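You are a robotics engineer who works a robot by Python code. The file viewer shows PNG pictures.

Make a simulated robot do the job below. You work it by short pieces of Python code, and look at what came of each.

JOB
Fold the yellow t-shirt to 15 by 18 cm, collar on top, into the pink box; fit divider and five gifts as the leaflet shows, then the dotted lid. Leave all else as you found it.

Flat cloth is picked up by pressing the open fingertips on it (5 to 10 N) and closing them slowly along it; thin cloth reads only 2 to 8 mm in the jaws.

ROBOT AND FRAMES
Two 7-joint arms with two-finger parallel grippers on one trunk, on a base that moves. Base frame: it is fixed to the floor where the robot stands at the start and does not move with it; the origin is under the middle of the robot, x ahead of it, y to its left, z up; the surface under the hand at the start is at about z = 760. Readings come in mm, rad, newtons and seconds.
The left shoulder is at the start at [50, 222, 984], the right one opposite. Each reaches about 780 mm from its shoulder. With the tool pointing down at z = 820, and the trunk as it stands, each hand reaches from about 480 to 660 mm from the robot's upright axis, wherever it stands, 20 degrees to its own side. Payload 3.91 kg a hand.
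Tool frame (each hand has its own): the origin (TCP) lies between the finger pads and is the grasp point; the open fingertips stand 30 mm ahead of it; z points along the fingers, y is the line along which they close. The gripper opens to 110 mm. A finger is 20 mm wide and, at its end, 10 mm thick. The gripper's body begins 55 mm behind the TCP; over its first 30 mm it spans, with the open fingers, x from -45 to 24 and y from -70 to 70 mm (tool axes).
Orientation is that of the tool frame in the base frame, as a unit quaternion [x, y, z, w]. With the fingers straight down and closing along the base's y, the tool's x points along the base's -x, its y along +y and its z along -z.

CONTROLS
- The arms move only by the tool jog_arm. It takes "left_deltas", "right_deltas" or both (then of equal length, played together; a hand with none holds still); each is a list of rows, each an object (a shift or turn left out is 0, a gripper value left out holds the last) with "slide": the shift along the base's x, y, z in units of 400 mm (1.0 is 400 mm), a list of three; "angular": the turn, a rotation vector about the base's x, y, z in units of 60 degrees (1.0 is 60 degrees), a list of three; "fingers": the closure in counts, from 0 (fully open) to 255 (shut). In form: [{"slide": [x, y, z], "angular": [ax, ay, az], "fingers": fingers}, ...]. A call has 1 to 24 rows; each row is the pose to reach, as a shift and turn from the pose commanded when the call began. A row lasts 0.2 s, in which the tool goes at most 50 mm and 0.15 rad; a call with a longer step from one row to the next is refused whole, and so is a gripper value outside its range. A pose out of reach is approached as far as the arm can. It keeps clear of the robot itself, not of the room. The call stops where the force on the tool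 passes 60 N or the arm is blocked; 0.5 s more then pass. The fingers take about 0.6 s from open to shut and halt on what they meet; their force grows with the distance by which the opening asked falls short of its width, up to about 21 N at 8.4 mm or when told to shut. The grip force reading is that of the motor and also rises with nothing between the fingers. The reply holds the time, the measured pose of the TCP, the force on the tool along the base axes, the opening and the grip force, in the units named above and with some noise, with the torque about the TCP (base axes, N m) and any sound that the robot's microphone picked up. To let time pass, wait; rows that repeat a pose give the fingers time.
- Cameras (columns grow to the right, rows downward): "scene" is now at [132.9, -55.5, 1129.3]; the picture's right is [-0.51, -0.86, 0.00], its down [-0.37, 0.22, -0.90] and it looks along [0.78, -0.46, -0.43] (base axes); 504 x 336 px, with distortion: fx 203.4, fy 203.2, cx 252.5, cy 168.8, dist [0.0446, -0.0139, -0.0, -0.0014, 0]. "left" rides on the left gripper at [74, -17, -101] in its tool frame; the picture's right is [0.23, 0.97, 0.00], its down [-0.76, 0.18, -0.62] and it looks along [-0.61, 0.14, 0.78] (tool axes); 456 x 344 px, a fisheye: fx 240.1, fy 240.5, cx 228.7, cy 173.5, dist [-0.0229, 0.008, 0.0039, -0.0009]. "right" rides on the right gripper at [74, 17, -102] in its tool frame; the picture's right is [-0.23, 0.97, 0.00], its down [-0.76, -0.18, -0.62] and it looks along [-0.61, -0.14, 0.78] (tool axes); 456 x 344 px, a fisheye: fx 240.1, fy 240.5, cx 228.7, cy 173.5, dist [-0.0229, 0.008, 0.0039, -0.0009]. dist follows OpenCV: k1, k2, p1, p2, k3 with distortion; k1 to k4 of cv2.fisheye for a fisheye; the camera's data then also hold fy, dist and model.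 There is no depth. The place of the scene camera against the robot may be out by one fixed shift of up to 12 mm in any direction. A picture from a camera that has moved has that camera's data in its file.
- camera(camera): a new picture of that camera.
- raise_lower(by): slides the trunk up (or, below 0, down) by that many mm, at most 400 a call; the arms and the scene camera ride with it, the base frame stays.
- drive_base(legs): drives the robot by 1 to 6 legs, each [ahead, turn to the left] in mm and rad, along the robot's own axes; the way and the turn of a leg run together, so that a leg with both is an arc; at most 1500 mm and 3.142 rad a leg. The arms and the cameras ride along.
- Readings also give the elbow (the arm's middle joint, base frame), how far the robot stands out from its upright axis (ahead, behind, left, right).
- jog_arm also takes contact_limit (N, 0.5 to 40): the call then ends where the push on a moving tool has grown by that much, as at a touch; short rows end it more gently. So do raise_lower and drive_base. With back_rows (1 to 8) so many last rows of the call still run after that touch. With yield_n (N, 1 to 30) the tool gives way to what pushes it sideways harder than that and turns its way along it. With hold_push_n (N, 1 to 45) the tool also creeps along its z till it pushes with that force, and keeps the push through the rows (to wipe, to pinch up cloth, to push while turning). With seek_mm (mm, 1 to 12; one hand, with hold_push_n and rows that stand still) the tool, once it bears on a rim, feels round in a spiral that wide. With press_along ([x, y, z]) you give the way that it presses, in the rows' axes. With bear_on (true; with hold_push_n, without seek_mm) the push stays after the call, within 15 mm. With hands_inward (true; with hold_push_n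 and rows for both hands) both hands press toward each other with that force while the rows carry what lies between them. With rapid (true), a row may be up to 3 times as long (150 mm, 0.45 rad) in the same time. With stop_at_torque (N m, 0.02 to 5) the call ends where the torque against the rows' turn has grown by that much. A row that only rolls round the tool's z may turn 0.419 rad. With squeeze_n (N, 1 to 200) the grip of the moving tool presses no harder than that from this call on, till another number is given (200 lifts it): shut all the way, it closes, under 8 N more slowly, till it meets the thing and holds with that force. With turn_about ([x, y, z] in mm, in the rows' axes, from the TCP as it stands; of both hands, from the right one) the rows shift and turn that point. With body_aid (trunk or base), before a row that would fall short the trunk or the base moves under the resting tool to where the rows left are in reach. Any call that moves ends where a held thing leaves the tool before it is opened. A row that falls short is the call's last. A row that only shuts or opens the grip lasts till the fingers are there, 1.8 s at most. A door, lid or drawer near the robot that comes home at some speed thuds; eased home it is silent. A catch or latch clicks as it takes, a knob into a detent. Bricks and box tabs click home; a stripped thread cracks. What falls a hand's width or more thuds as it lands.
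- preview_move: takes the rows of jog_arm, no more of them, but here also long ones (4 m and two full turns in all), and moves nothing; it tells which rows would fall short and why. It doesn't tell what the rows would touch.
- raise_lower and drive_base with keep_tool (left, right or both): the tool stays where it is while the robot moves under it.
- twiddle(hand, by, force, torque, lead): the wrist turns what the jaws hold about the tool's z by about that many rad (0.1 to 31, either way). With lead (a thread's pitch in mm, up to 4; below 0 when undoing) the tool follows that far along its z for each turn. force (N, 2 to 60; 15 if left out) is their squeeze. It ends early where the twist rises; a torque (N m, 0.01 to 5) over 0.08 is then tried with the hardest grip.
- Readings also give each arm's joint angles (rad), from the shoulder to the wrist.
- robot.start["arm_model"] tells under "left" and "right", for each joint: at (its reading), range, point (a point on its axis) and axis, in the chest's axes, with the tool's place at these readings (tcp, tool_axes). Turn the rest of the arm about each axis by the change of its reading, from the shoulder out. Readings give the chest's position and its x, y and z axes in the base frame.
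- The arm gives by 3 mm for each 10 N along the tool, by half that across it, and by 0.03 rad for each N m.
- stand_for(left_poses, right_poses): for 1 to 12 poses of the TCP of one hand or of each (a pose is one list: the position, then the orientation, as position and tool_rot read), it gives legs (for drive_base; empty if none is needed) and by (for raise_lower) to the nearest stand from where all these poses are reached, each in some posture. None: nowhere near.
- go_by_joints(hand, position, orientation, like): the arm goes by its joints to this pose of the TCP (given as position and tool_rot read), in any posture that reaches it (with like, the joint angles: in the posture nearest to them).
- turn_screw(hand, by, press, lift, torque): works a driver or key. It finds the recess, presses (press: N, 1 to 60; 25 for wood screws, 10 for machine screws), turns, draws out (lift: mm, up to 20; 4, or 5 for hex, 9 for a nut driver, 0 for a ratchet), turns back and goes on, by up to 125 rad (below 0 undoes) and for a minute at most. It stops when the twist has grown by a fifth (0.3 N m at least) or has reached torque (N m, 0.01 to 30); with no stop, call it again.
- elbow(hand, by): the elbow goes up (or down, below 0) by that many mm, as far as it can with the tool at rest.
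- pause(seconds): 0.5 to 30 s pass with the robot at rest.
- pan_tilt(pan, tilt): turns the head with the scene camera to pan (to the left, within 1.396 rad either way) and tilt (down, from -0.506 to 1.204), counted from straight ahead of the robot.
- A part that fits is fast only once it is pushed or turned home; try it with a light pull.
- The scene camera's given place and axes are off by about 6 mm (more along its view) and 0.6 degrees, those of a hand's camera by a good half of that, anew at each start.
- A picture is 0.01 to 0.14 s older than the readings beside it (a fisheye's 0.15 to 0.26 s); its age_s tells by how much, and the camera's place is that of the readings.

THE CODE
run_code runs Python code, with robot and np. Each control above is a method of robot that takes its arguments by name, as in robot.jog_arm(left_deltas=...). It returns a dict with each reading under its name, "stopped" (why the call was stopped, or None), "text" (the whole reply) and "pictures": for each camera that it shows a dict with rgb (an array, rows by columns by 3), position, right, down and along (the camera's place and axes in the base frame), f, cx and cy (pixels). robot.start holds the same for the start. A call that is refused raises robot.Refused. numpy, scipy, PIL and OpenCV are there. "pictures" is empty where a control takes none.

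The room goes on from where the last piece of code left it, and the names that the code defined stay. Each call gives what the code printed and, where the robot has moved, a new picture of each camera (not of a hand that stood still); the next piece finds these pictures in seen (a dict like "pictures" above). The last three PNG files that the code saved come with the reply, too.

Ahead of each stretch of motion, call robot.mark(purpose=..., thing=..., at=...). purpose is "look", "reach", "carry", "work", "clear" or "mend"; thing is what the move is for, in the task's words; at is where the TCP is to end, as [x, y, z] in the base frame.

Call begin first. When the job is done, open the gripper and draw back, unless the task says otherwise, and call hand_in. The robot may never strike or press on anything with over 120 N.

Request:
begin()

```text
The code runs in /workdir/runs/start0.
time_s: 0.0
left_position: [397.8, -67.9, 919.6]
left_tool_rot: [0.0, 1.0, 0.0, 0.0]
left_ft_force: [0.0, 0.0, 0.0]
left_torque: [0.0, 0.0, 0.0]
left_opening: 110.0
left_grasp_force: 0.1
left_joint angles: [1.831, 0.028, -1.466, 1.422, 1.815, -1.716, 1.426]
left_elbow: [337.0, 211.0, 1063.0]
right_position: [309.0, -348.5, 983.9]
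right_tool_rot: [0.002, 1.0, 0.0, -0.001]
right_ft_force: [0.0, 0.0, 0.0]
right_torque: [0.0, 0.0, 0.0]
right_opening: 110.0
right_grasp_force: 0.0
right_joint angles: [0.03, 1.998, 0.403, 2.021, -0.99, 1.738, -2.555]
right_elbow: [64.0, -490.0, 1115.0]
trunk travel left (down, up): [-226.0, 256.0]
robot x, y, heading: [0.8, 0.2, 0.002]
stands out: [440.0, 290.0, 290.0, 560.0]
chest position: [-0.0, 0.0, 984.3]
chest axes: [[1.0, 0.0, 0.0], [0.0, 1.0, 0.0], [0.0, 0.0, 1.0]]
head pan, tilt: [-0.539, 0.442]
at 0 s; pictures: scene, right, left
```

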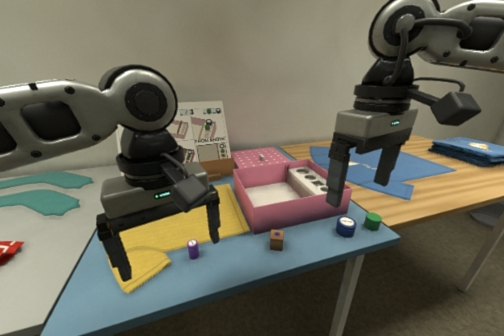

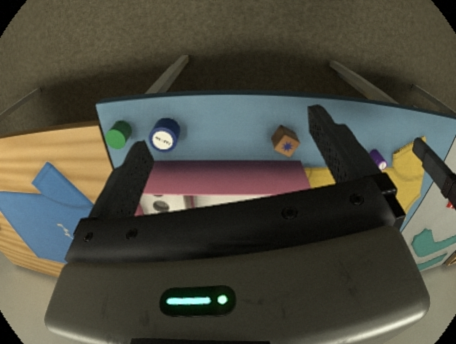

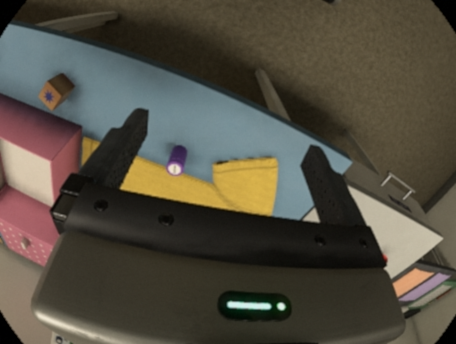

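```python
import cv2, json, os
from PIL import Image
print(robot.start.keys())
print(robot.start['text'] if 'text' in robot.start else '')
for k,v in robot.start['pictures'].items():
    print(k,{a:(b if a!='rgb' else b.shape) for a,b in v.items()})
print(json.dumps(robot.start['arm_model'],default=str))
def up(rgb,name,s=3,box=None):
    if box is not None:
        rgb=rgb[box[1]:box[3],box[0]:box[2]]
    im=cv2.resize(np.asarray(rgb),None,fx=s,fy=s,interpolation=cv2.INTER_CUBIC)
    Image.fromarray(im).save(name)
up(robot.start['pictures']['scene']['rgb'],'s.png',3)
print([m for m in dir(robot) if not m.startswith('_')])
```

```text
dict_keys(['stopped', 'text', 'time_s', 'left_position', 'left_tool_rot', 'left_ft_force', 'left_torque', 'left_opening', 'left_grasp_force', 'left_joint angles', 'left_elbow', 'right_position', 'right_tool_rot', 'right_ft_force', 'right_torque', 'right_opening', 'right_grasp_force', 'right_joint angles', 'right_elbow', 'trunk travel left (down, up)', 'robot x, y, heading', 'stands out', 'chest position', 'chest axes', 'head pan, tilt', 'pictures', 'arm_model'])
time_s: 0.0
left_position: [397.8, -67.9, 919.6]
left_tool_rot: [0.0, 1.0, 0.0, 0.0]
left_ft_force: [0.0, 0.0, 0.0]
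left_torque: [0.0, 0.0, 0.0]
left_opening: 110.0
left_grasp_force: 0.1
left_joint angles: [1.831, 0.028, -1.466, 1.422, 1.815, -1.716, 1.426]
left_elbow: [337.0, 211.0, 1063.0]
right_position: [309.0, -348.5, 983.9]
right_tool_rot: [0.002, 1.0, 0.0, -0.001]
right_ft_force: [0.0, 0.0, 0.0]
right_torque: [0.0, 0.0, 0.0]
right_opening: 110.0
right_grasp_force: 0.0
right_joint angles: [0.03, 1.998, 0.403, 2.021, -0.99, 1.738, -2.555]
right_elbow: [64.0, -490.0, 1115.0]
trunk travel left (down, up): [-226.0, 256.0]
robot x, y, heading: [0.8, 0.2, 0.002]
stands out: [440.0, 290.0, 290.0, 560.0]
chest position: [-0.0, 0.0, 984.3]
chest axes: [[1.0, 0.0, 0.0], [0.0, 1.0, 0.0], [0.0, 0.0, 1.0]]
head pan, tilt: [-0.539, 0.442]
scene {'position': array([ 132.9,  -55.5, 1129.3]), 'right': array([-0.5131, -0.8583,  0.    ]), 'down': array([-0.3672,  0.2195, -0.9038]), 'along': array([ 0.7758, -0.4638, -0.4279]), 'f': 203.4, 'cx': 252.5, 'cy': 168.8, 'fy': 203.2, 'dist': array([ 0.0446, -0.0139, -0.    , -0.0014,  0.    ]), 'model': 'radial', 'age_s': 0.12, 'rgb': (336, 504, 3)}
right {'position': array([ 236.6, -330. , 1084.8]), 'right': array([ 0.2292,  0.9734, -0.0028]), 'down': array([ 0.7625, -0.1778,  0.6221]), 'along': array([ 0.6051, -0.1447, -0.7829]), 'f': 240.1, 'cx': 228.7, 'cy': 173.5, 'fy': 240.5, 'dist': array([-0.0229,  0.008 ,  0.0039, -0.0009]), 'model': 'fisheye', 'age_s': 0.165, 'rgb': (344, 456, 3)}
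left {'position': array([ 325.3,  -85.5, 1021.1]), 'right': array([-0.2288,  0.9735, -0.0018]), 'down': array([0.7613, 0.1801, 0.6229]), 'along': array([ 0.6067,  0.141 , -0.7823]), 'f': 240.1, 'cx': 228.7, 'cy': 173.5, 'fy': 240.5, 'dist': array([-0.0229,  0.008 ,  0.0039, -0.0009]), 'model': 'fisheye', 'age_s': 0.161, 'rgb': (344, 456, 3)}
{"left": {"at": [1.83155, 0.02775, -1.4666, 1.42209, 1.81444, -1.71583, 1.42646], "range": [[-1.15192, 2.96706], [-0.40143, 2.56563], [-2.56563, 2.56563], [0.03491, 2.51327], [-2.86234, 2.86234], [-2.00713, 2.00713], [-3.00197, 3.00197]], "point": [[50.0, 157.8, 0.0], [50.0, 222.2, 0.0], [136.2, 224.7, 23.0], [337.4, 210.6, 78.8], [369.7, 123.9, 97.0], [397.7, -67.8, 125.3], [397.7, -67.9, 70.3]], "axis": [[0.0, -1.0, 0.0], [-0.2578, 0.0, 0.9662], [-0.9658, -0.0278, -0.2577], [0.2592, -0.104, -0.9602], [-0.143, 0.9791, -0.1447], [-0.9895, -0.1446, -0.0003], [-0.0003, 0.0002, 1.0]], "slides": [false, false, false, false, false, false, false], "tcp": [397.8, -67.9, -64.7], "tool_axes": [[-1.0, -0.0008, -0.0003], [-0.0008, 1.0, -0.0002], [0.0003, -0.0002, -1.0]]}, "right": {"at": [0.03019, 1.99858, 0.40335, 2.02144, -0.99013, 1.73905, -2.55586], "range": [[-1.15192, 2.96706], [-0.40143, 2.56563], [-2.56563, 2.56563], [0.03491, 2.51327], [-2.86234, 2.86234], [-2.00713, 2.00713], [-3.00197, 3.00197]], "point": [[50.0, -157.8, 0.0], [50.0, -222.2, 0.0], [48.9, -303.5, 37.0], [64.4, -489.8, 131.1], [148.0, -454.7, 157.2], [309.2, -348.4, 189.6], [309.2, -348.4, 134.6]], "axis": [[0.0, -1.0, 0.0], [-0.9995, 0.0, -0.0302], [-0.0125, -0.9099, 0.4146], [-0.4176, 0.3815, 0.8247], [0.8233, 0.5428, 0.1658], [-0.5505, 0.8349, 0.0003], [-0.0016, -0.0007, -1.0]], "slides": [false, false, false, false, false, false, false], "tcp": [308.9, -348.5, -0.4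], "tool_axes": [[-1.0, 0.0027, 0.0016], [0.0027, 1.0, -0.0007], [-0.0016, -0.0007, -1.0]]}}
['Refused', 'start']
at 0 s; pictures: s.png
```

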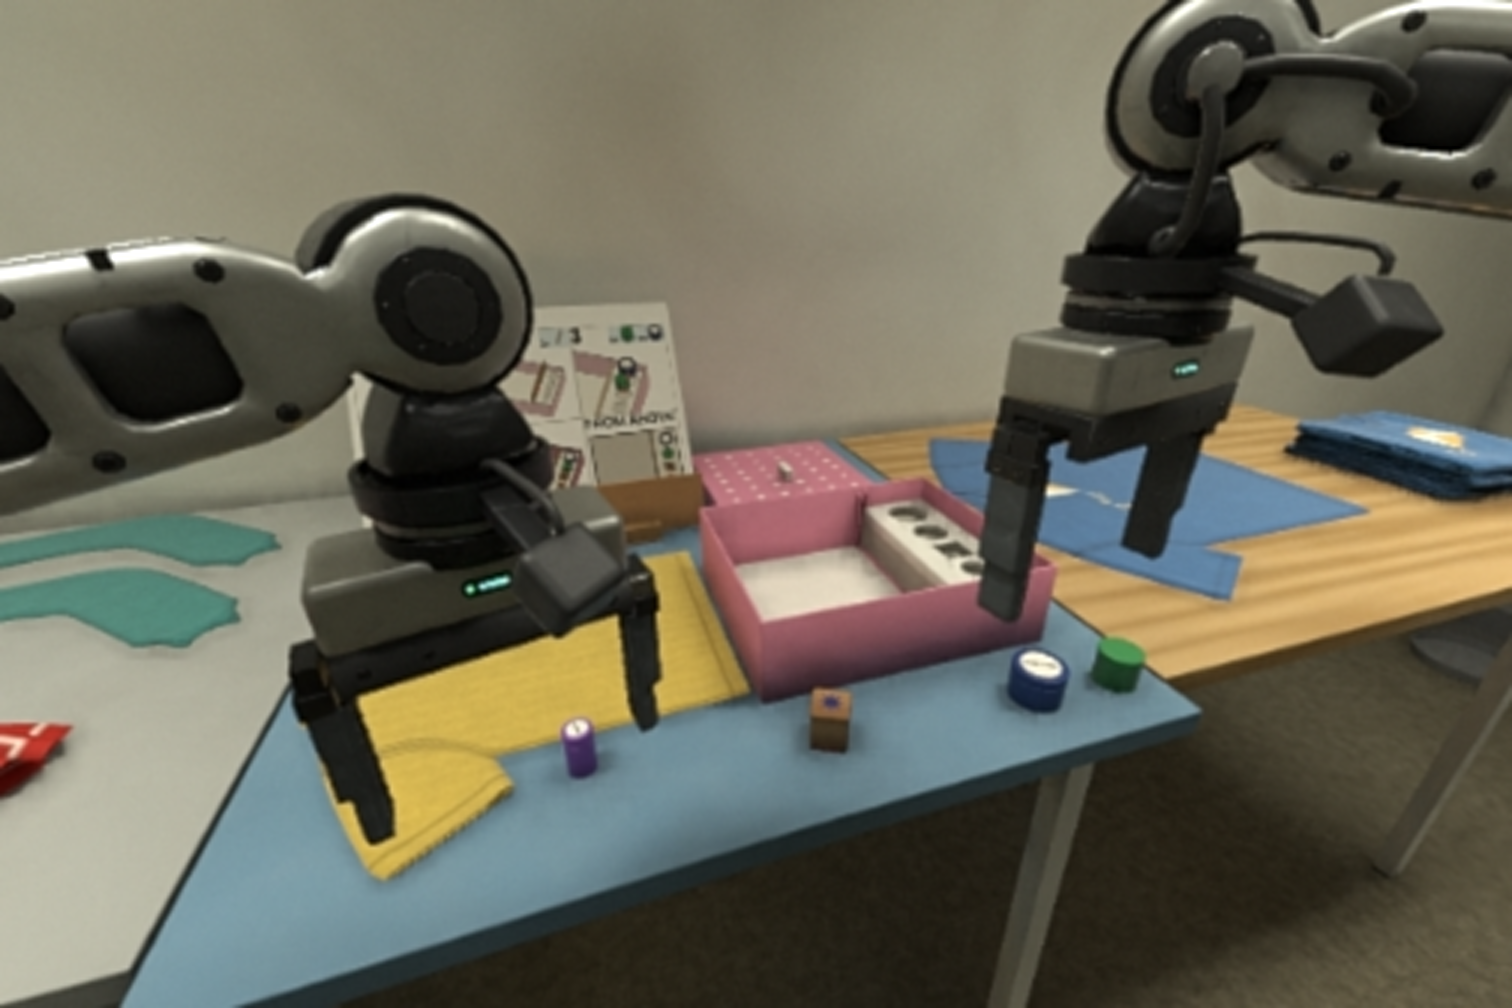

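```python
from scipy.spatial.transform import Rotation as Rot
from scipy.optimize import least_squares
def cam_R(p): return np.stack([p['right'],p['down'],p['along']],1).astype(float)
def Kmat(p): return np.array([[p['f'],0,p['cx']],[0,p.get('fy',p['f']),p['cy']],[0,0,1.]])
def project(p,P):
    P=np.atleast_2d(np.asarray(P,float)); X=(P-p['position'])@cam_R(p)
    d=np.asarray(p['dist'],float)
    if p['model']=='fisheye':
        r=np.hypot(X[:,0],X[:,1]); th=np.arctan2(r,X[:,2])
        td=th*(1+d[0]*th**2+d[1]*th**4+d[2]*th**6+d[3]*th**8)
        s=td/np.maximum(r,1e-9); x=X[:,0]*s; y=X[:,1]*s
    else:
        x0=X[:,0]/X[:,2]; y0=X[:,1]/X[:,2]; r2=x0*x0+y0*y0
        r2c=np.minimum(r2,3.0)
        k=1+d[0]*r2c+d[1]*r2c**2+d[4]*r2c**3
        x=x0*k+2*d[2]*x0*y0+d[3]*(r2+2*x0*x0); y=y0*k+d[2]*(r2+2*y0*y0)+2*d[3]*x0*y0
        x=np.where(X[:,2]>1,x,1e4)
    return np.stack([p['f']*x+p['cx'],p.get('fy',p['f'])*y+p['cy']],1)
def ray(p,uv):
    uv=np.atleast_2d(np.asarray(uv,float)); d=np.asarray(p['dist'],float)
    if p['model']=='fisheye':
        x=(uv[:,0]-p['cx'])/p['f']; y=(uv[:,1]-p['cy'])/p['fy']; td=np.hypot(x,y); th=td.copy()
        for i in range(20): th=td/(1+d[0]*th**2+d[1]*th**4+d[2]*th**6+d[3]*th**8)
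        s=np.sin(th)/np.maximum(td,1e-9); X=np.stack([x*s,y*s,np.cos(th)],1)
    else:
        u=cv2.undistortPointsIter(uv.reshape(-1,1,2),Kmat(p),d,None,None,(3,50,1e-9)).reshape(-1,2)
        X=np.c_[u,np.ones(len(u))]; X/=np.linalg.norm(X,axis=1)[:,None]
    return X@cam_R(p).T
def onz(p,uv,z):
    r=ray(p,uv); t=(z-p['position'][2])/r[:,2]
    return p['position']+r*t[:,None]
def tri(obs):
    A=np.zeros((3,3)); b=np.zeros(3)
    for p,uv in obs:
        r=ray(p,uv)[0]; M=np.eye(3)-np.outer(r,r); A+=M; b+=M@p['position']
    X=np.linalg.solve(A,b)
    return X,[np.round(project(p,X)[0]-uv,1).tolist() for p,uv in obs]
def ortho(p,z,xr,yr,s=2,name=None,grid=50):
    # rows: x from high to low ; cols: y from high to low
    xs=np.arange(xr[1],xr[0],-1/s); ys=np.arange(yr[1],yr[0],-1/s)
    X,Y=np.meshgrid(xs,ys,indexing='ij')
    uv=project(p,np.c_[X.ravel(),Y.ravel(),np.full(X.size,z)]).reshape(X.shape+(2,)).astype(np.float32)
    im=cv2.remap(np.asarray(p['rgb']),uv[...,0],uv[...,1],cv2.INTER_CUBIC)
    if grid:
        ov=im.copy()
        for x in range(int(np.ceil(xr[0]/grid))*grid,int(xr[1])+1,grid):
            r=int((xr[1]-x)*s); cv2.line(ov,(0,r),(im.shape[1],r),(255,255,255),1)
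        for y in range(int(np.ceil(yr[0]/grid))*grid,int(yr[1])+1,grid):
            c=int((yr[1]-y)*s); cv2.line(ov,(c,0),(c,im.shape[0]),(255,255,255),1)
        im=cv2.addWeighted(ov,0.35,im,0.65,0)
        for x in range(int(np.ceil(xr[0]/grid))*grid,int(xr[1])+1,grid):
            r=int((xr[1]-x)*s); cv2.putText(im,str(x),(2,r-2),0,0.45,(255,0,0),1)
        for y in range(int(np.ceil(yr[0]/grid))*grid,int(yr[1])+1,grid):
            c=int((yr[1]-y)*s); cv2.putText(im,str(y),(c+2,12),0,0.45,(255,0,0),1)
    if name: Image.fromarray(im).save(name)
    return im
np.set_printoptions(precision=1,suppress=True,linewidth=160)
P0=robot.start['pictures']
ortho(P0['scene'],760,(150,850),(-750,250),1.3,'o.png')
ortho(P0['right'],760,(150,850),(-750,250),1.3,'o2.png')
ortho(P0['left'],760,(150,850),(-750,250),1.3,'o3.png')
```

```text
at 0 s; pictures: o.png, o2.png, o3.png
```

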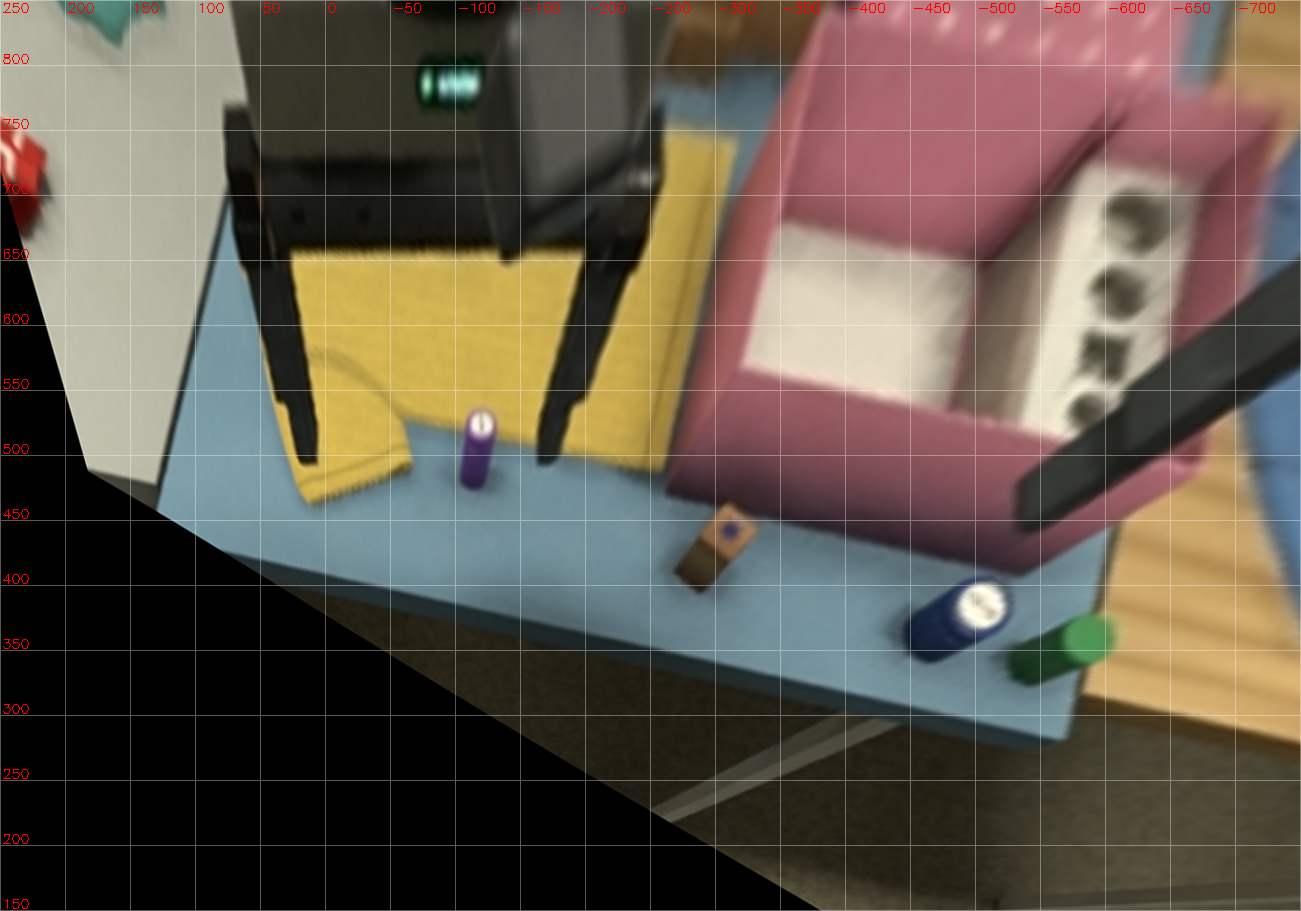

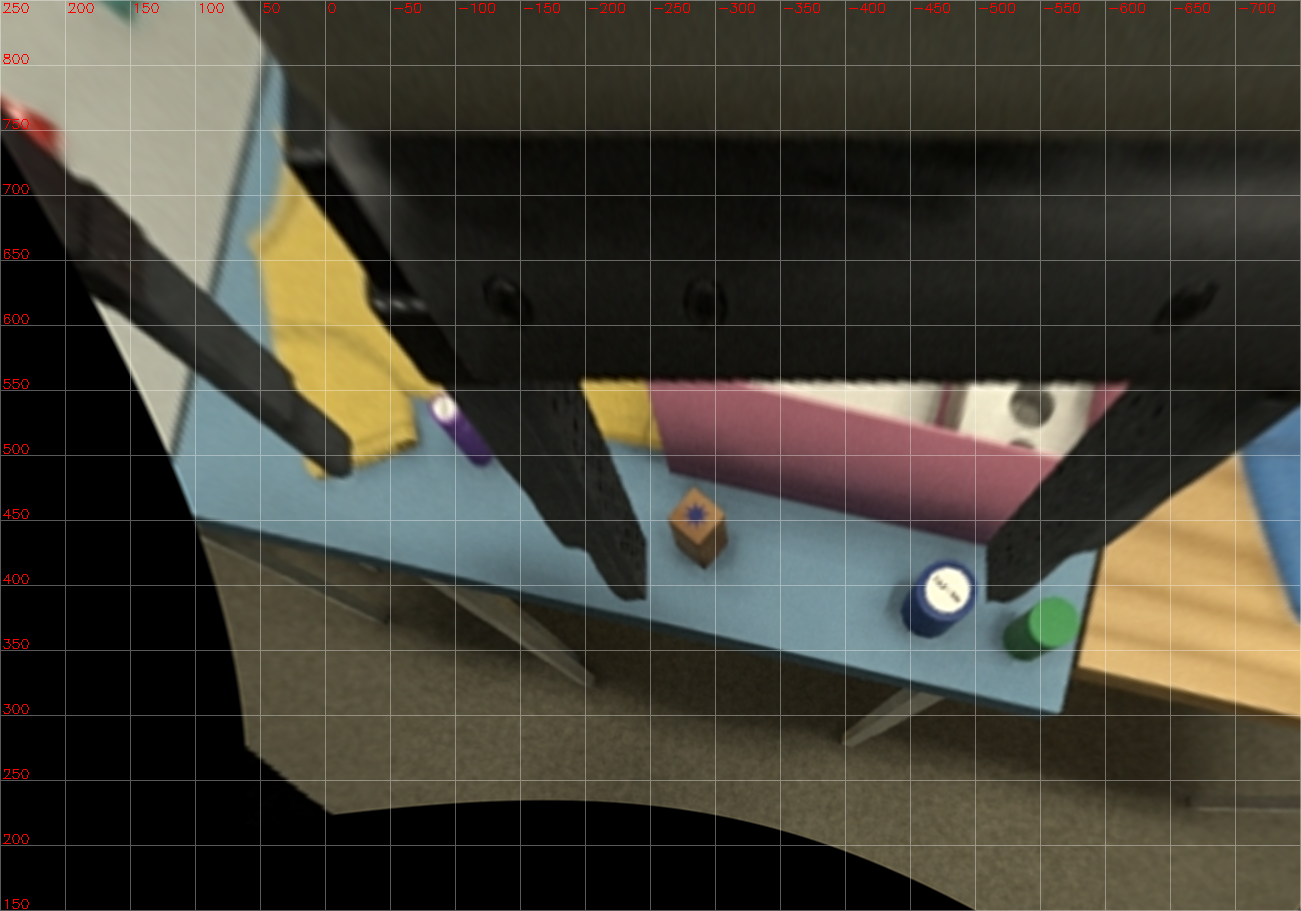

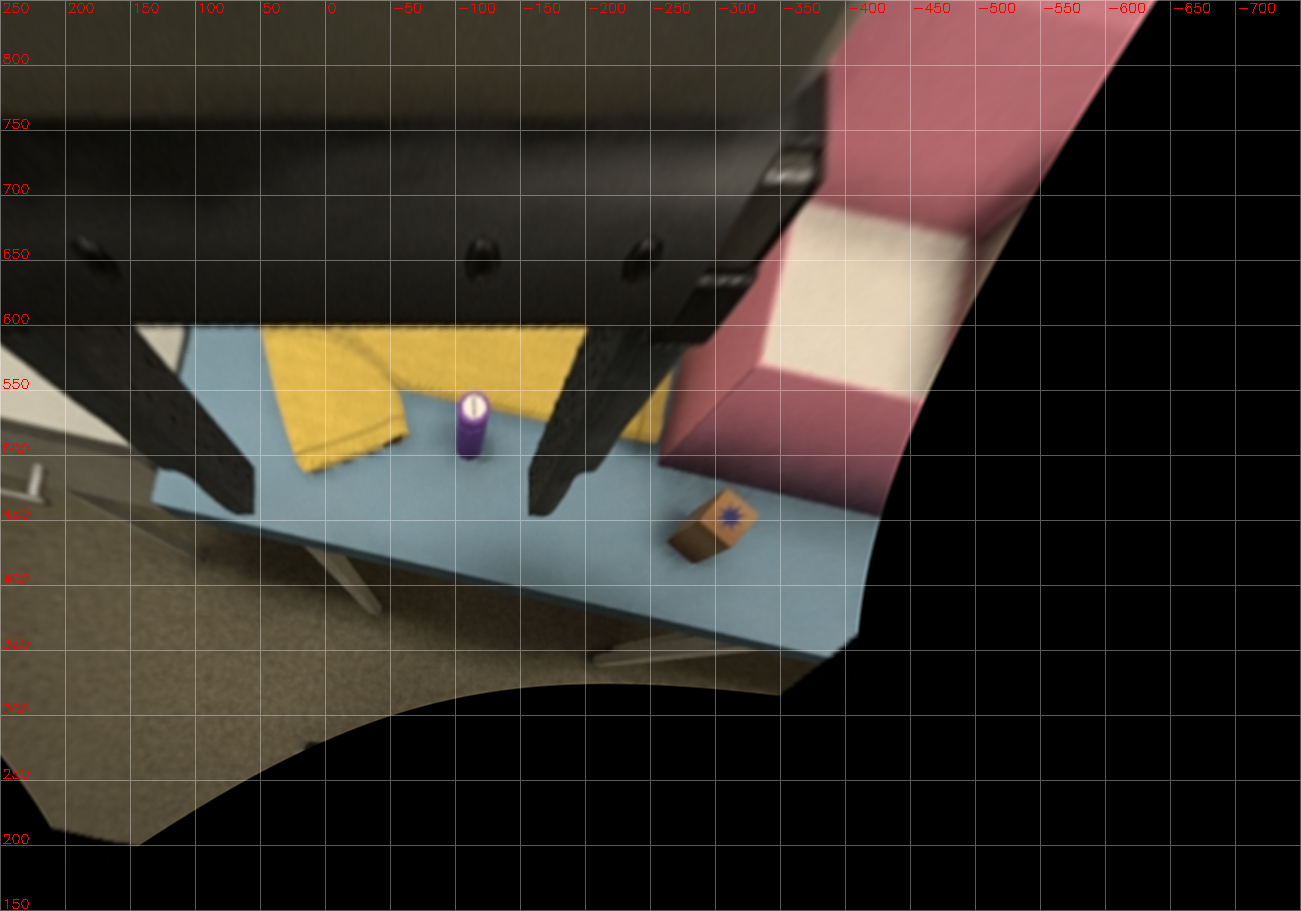

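```python
from scipy.spatial.transform import Slerp
S={'last':robot.start}
def last(): return S['last']
def pose(h,r=None):
    r=r or S['last']; return np.array(r[h+'_position'],float),Rot.from_quat(r[h+'_tool_rot'])
RD=Rot.from_quat([0,1,0,0])
def ori(yaw=0,pitch=0,roll=0):
    # yaw about z (deg); pitch>0: fingers point forward (+x before yaw); roll>0: fingers point to +y
    return Rot.from_euler('z',yaw,degrees=True)*Rot.from_euler('y',-pitch,degrees=True)*Rot.from_euler('x',roll,degrees=True)*RD
def cnt(op): return int(np.clip(round(255*(1-op/110.)),0,255))
def brief(r,hands=('left','right')):
    print('t',r.get('time_s'),'stopped:',r.get('stopped'))
    for h in hands:
        if h+'_position' in r:
            R=Rot.from_quat(r[h+'_tool_rot']).as_matrix()
            print(h,r[h+'_position'],'z',np.round(R[:,2],3).tolist(),'y',np.round(R[:,1],3).tolist(),'F',r[h+'_ft_force'],'op',r[h+'_opening'],'g',r[h+'_grasp_force'],'q',r[h+'_joint angles'],'el',r[h+'_elbow'])
    known=('time_s','left_','right_','trunk travel','robot x','stands out','chest','head pan')
    for l in r['text'].split('\n'):
        if not l.startswith(known): print('  |',l)
    print('base',r.get('robot x, y, heading'),'chest',r.get('chest position'))
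def dense(p0,R0,wps,blend=30):
    # wps: list of (pos,rot); returns dense arrays with rounded corners
    P=[np.array(p0,float)];Q=[R0]
    for w in wps:
        P.append(np.array(w[0],float) if w[0] is not None else P[-1]); Q.append(w[1] if len(w)>1 and w[1] is not None else Q[-1])
    L=[max(np.linalg.norm(P[i+1]-P[i]),(Q[i+1]*Q[i].inv()).magnitude()*333,1e-3) for i in range(len(P)-1)]
    s=np.r_[0,np.cumsum(L)]; n=max(int(s[-1]),20); t=np.linspace(0,s[-1],n)
    X=np.stack([np.interp(t,s,np.array(P)[:,k]) for k in range(3)],1)
    q=Slerp(s,Rot.from_quat([a.as_quat() for a in Q]))(np.clip(t,0,s[-1])).as_quat()
    for i in range(1,n):
        if q[i]@q[i-1]<0: q[i]*=-1
    if blend>0 and len(P)>2:
        k=min(int(blend*n/s[-1]),n-2)
        if k>=1:
            w=np.hanning(2*k+3)[1:-1]; w/=w.sum()
            def sm(A):
                B=np.r_[2*A[0]-A[k:0:-1],A,2*A[-1]-A[-2:-k-2:-1]]
                return np.stack([np.convolve(B[:,j],w,'valid') for j in range(A.shape[1])],1)
            X=sm(X); q=sm(q)
    return t/s[-1],X,Rot.from_quat(q),s[-1],s/s[-1]
def ease(n,ramp=2):
    v=np.array([min(1,(i+1)/(ramp+1),(n-i)/(ramp+1)) for i in range(n)]); return np.cumsum(v)/v.sum()
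def plan(left=None,right=None,step=42,blend=30,fl=None,fr=None,n=None,hold=0,ramp=2,start=None):
    D={}
    for h,w in (('left',left),('right',right)):
        if w is not None:
            p0,R0=pose(h) if not (start and h in start) else start[h]
            D[h]=dense(p0,R0,w,blend)+(p0,R0)
    L=max(d[3] for d in D.values())
    if n is None:
        n=1
        while np.diff(np.r_[0,ease(n,ramp)]).max()*L>step: n+=1
    e=ease(n,ramp); out={}
    for h,(t,X,Q,l,sw,p0,R0) in D.items():
        pos=np.stack([np.interp(e,t,X[:,k]) for k in range(3)],1); rot=Slerp(t,Q)(np.clip(e,0,t[-1]))
        f=fl if h=='left' else fr
        rows=[]
        for i in range(n):
            g=None
            if f is not None:
                g=f if np.isscalar(f) else ([b for a,b in f if a<=e[i]+1e-9] or [None])[-1]
            rows.append((pos[i],rot[i],g))
        rows+= [rows[-1]]*hold
        out[h]=rows
    return out
def deltas(rows,p0,R0):
    o=[]
    for p,R,g in rows:
        d={'slide':((np.asarray(p)-p0)/400).tolist(),'angular':((R*R0.inv()).as_rotvec()/(np.pi/3)).tolist()}
        if g is not None: d['fingers']=int(g)
        o.append(d)
    return o
def run(pl,quiet=False,**kw):
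    n=len(next(iter(pl.values()))); k=int(np.ceil(n/24)); cuts=np.linspace(0,n,k+1).round().astype(int)
    base={h:pose(h) for h in pl}
    for a,b in zip(cuts[:-1],cuts[1:]):
        args={h+'_deltas':deltas(pl[h][a:b],*base[h]) for h in pl}
        r=robot.jog_arm(**args,**kw); S['last']=r
        if r['stopped']: break
        base={h:(np.asarray(pl[h][b-1][0]),pl[h][b-1][1]) for h in pl}
    if not quiet: brief(r,tuple(pl))
    return r
def prev(pl):
    n=len(next(iter(pl.values()))); idx=np.unique(np.linspace(0,n-1,min(n,24)).round().astype(int))
    r=robot.preview_move(**{h+'_deltas':deltas([pl[h][i] for i in idx],*pose(h)) for h in pl})
    print(n,'rows;',r['text']); return r
def do(fn,*a,**k):
    r=fn(*a,**k)
    if 'left_position' in r: S['last']=r
    return r
def snap(c,n=1):
    ps=[robot.camera(camera=c)['pictures'][c] for i in range(n)]
    p=dict(ps[-1]); p['rgb']=np.mean([a['rgb'] for a in ps],0).round().astype(np.uint8); return p
print('legs',onz(P0['right'],[(186,57),(333,63)],0), onz(P0['left'],[(257,70),(118,15)],0))
print('leaflet base',onz(P0['scene'],[(232,175),(122,190)],760))
pl=plan(left=[((450,200,1040),ori(-30,10))]); prev(pl)
```

```text
legs [[ 383.6 -564.3    0. ]
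 [ 538.6  102.4    0. ]] [[ 539.4   87.1    0. ]
 [ 391.9 -553.    -0. ]]
leaflet base [[ 794.8 -356.1  760. ]
 [ 885.9   15.   760. ]]
10 rows; every row is in reach
at 0 s; pictures: scene
```

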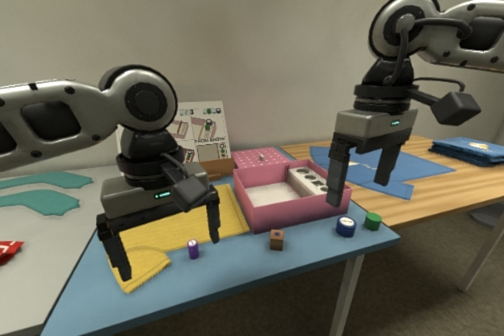

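```python
PS0=snap('scene',6); PR0=snap('right',4); PL0=snap('left',4)
robot.mark(purpose='look',thing='yellow t-shirt and leaflet',at=[480,200,1030])
r=run(plan(left=[((480,200,1030),ori(-45,15))]))
PS1=snap('scene',8); PL1=snap('left',4)
up(PS1['rgb'],'s.png',5,(40,80,400,320))
up(PS1['rgb'],'s2.png',10,(110,90,240,200))
up(PL1['rgb'],'l.png',3)
```

```text
t 2.5 stopped: None
left [479.8, 200.1, 1030.4] z [0.181, -0.184, -0.966] y [0.705, 0.709, -0.003] F [0.5, -1.3, -0.9] op 110.0 g 0.0 q [1.869, 0.73, -1.225, 1.492, 1.761, -1.862, 0.072] el [272.0, 407.0, 1059.0]
  | left joints allow a turn about the tool's z of: [2.967, -2.967]
base [0.8, 0.2, 0.002] chest [-0.0, -0.1, 983.8]
at 2 s; pictures: scene, left, s.png, s2.png, l.png
```

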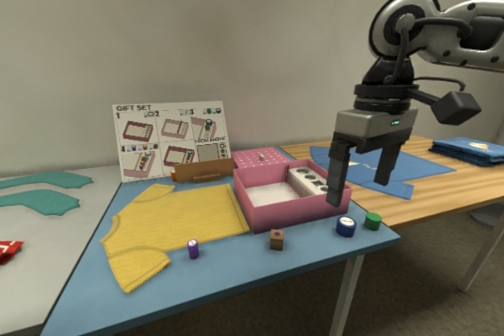

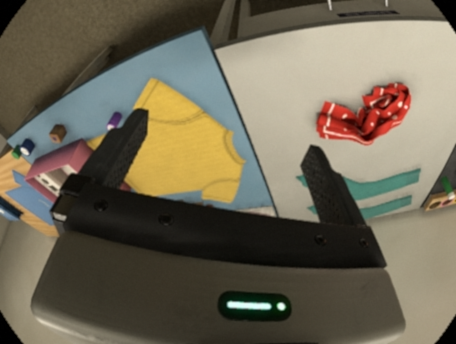

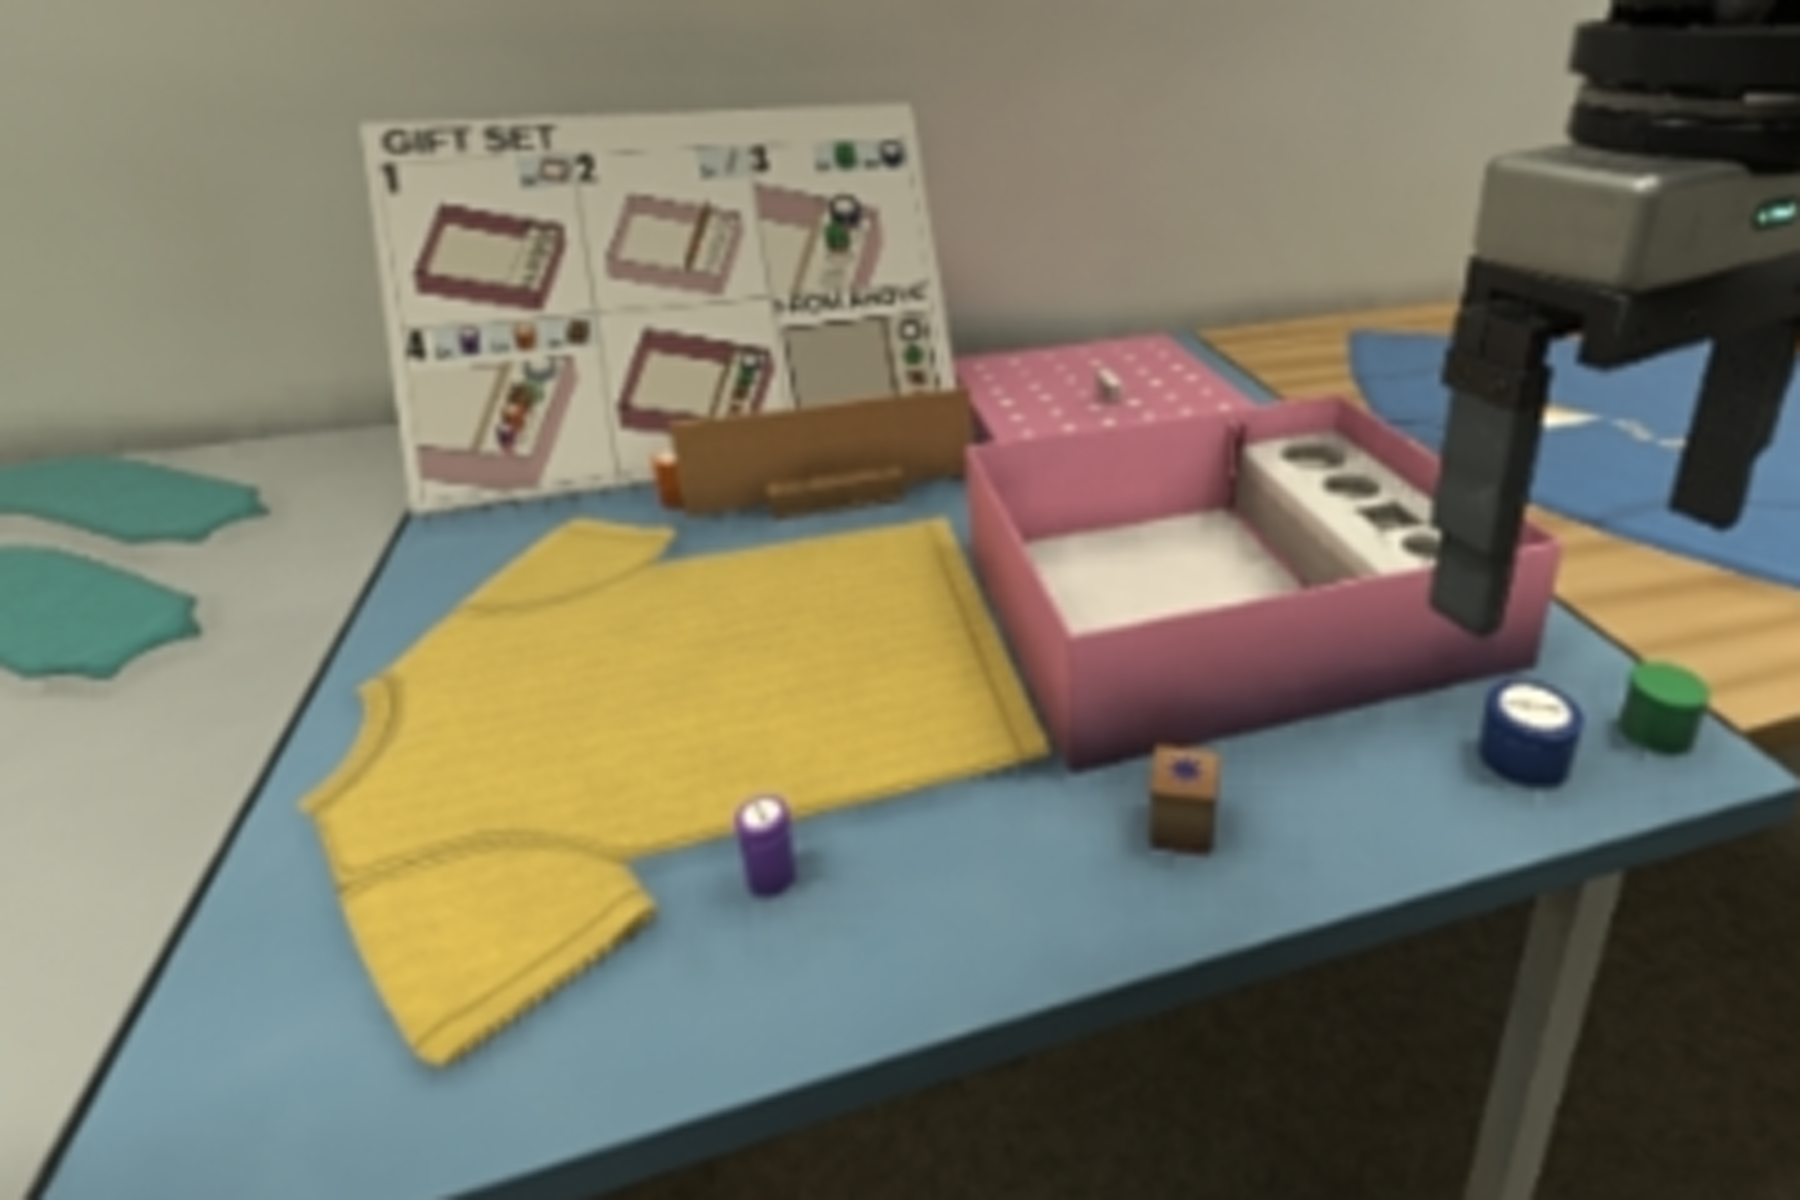

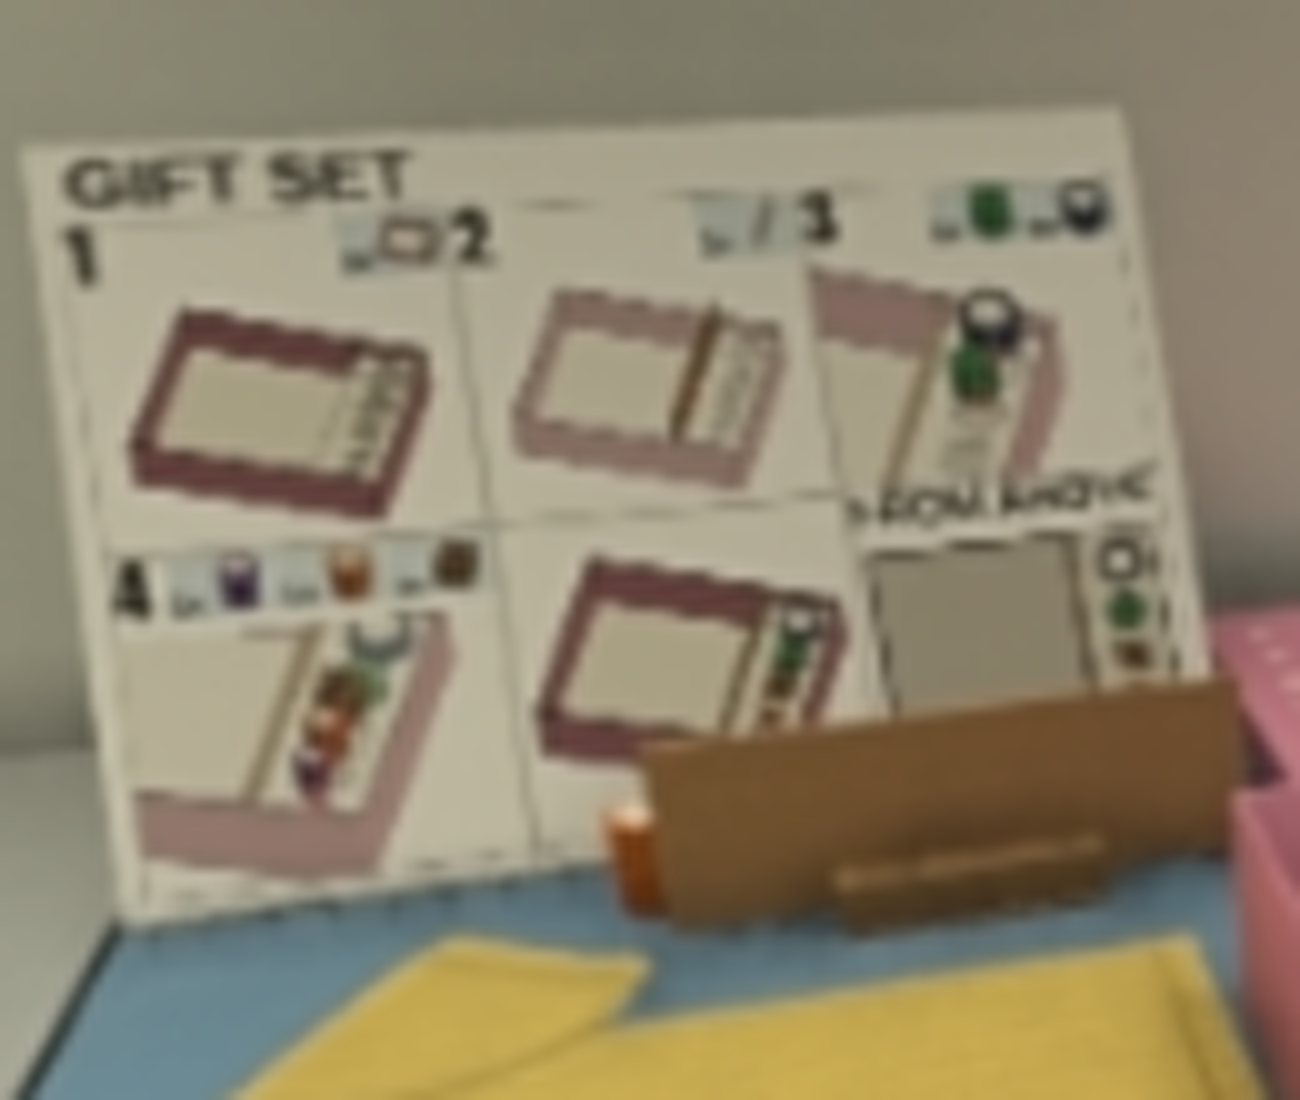

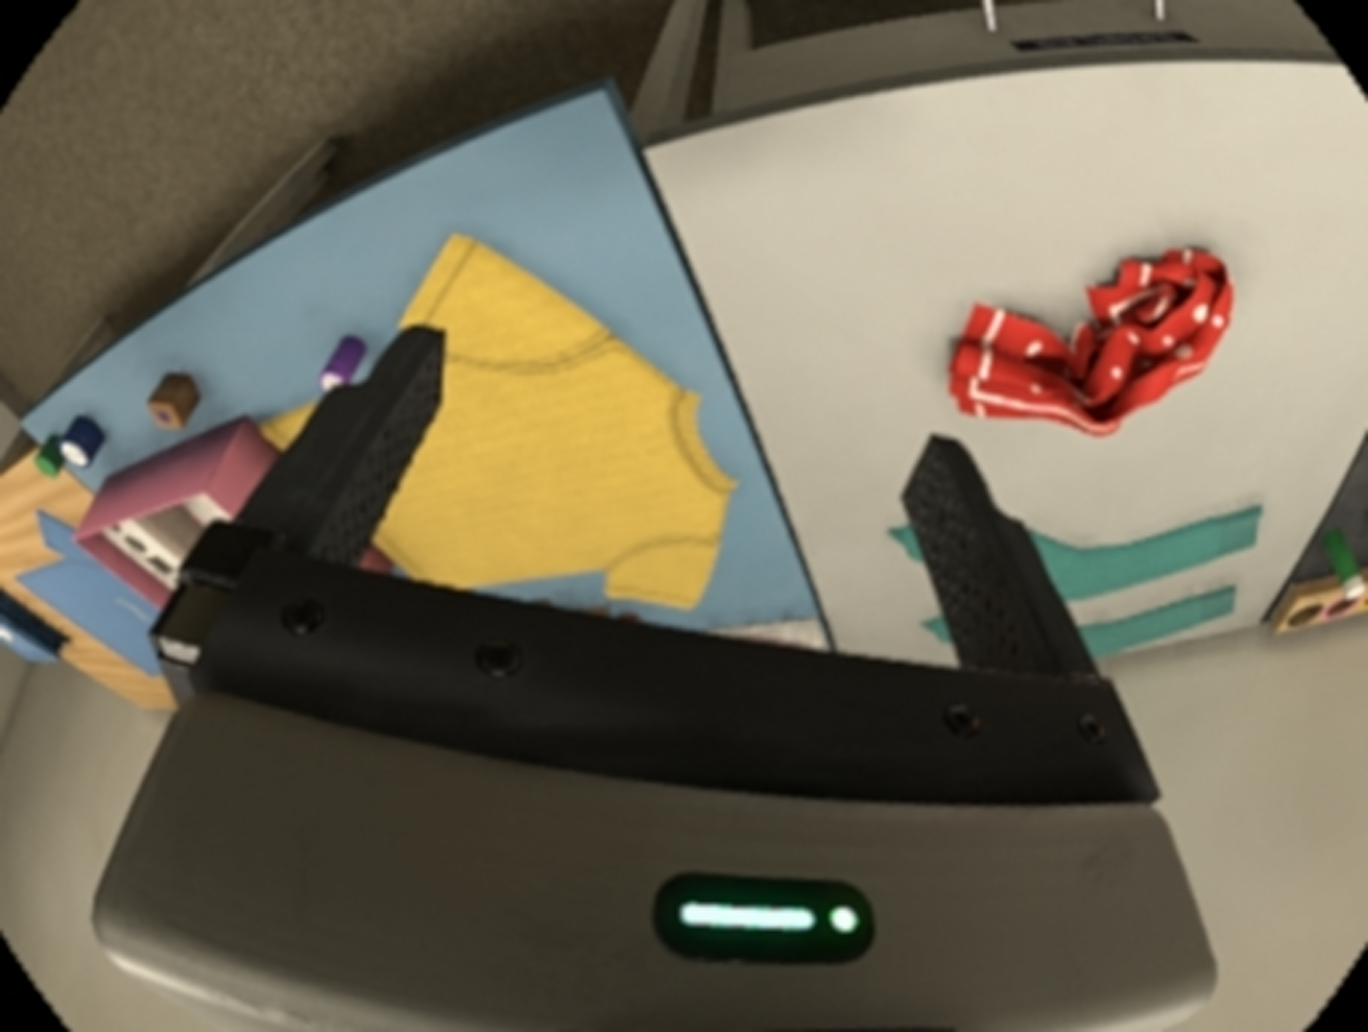

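```python
def upg(p,name,s,box=None,pts=None,g=20,lines=None):
    rgb=np.asarray(p['rgb']); box=box or (0,0,rgb.shape[1],rgb.shape[0])
    im=cv2.resize(rgb[box[1]:box[3],box[0]:box[2]],None,fx=s,fy=s,interpolation=cv2.INTER_CUBIC).copy()
    f=lambda u,v:(int(round((u-box[0]+0.5)*s-0.5)),int(round((v-box[1]+0.5)*s-0.5)))
    if g:
        for u in range((box[0]//g+1)*g,box[2],g):
            x,_=f(u,0); cv2.line(im,(x,0),(x,8),(255,0,0),1); cv2.putText(im,str(u),(x-12,20),0,0.4,(255,0,0),1)
        for v in range((box[1]//g+1)*g,box[3],g):
            _,y=f(0,v); cv2.line(im,(0,y),(8,y),(255,0,0),1); cv2.putText(im,str(v),(10,y+4),0,0.4,(255,0,0),1)
    if pts is not None:
        for u,v in project(p,pts):
            if abs(u)<2000 and abs(v)<2000: cv2.drawMarker(im,f(u,v),(255,0,0),cv2.MARKER_CROSS,9,1)
    if lines is not None:
        for L in lines:
            L=np.asarray(L,float); D=np.concatenate([np.linspace(L[i],L[i+1],12) for i in range(len(L)-1)])
            uv=project(p,D); uv=uv[(np.abs(uv)<2000).all(1)]
            cv2.polylines(im,[np.array([f(u,v) for u,v in uv],np.int32)],False,(0,255,255),1,cv2.LINE_AA)
    if name: Image.fromarray(im).save(name)
    return im
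def px(x,y,s,box=(0,0)): return np.array([(x+0.5)/s-0.5+box[0],(y+0.5)/s-0.5+box[1]])
upg(PR0,'a.png',4,(60,80,456,230))
upg(PL0,'b.png',4,(0,50,380,280))
upg(PS1,'c.png',5,(80,130,410,310))
```

```text
at 2 s; pictures: a.png, b.png, c.png
```

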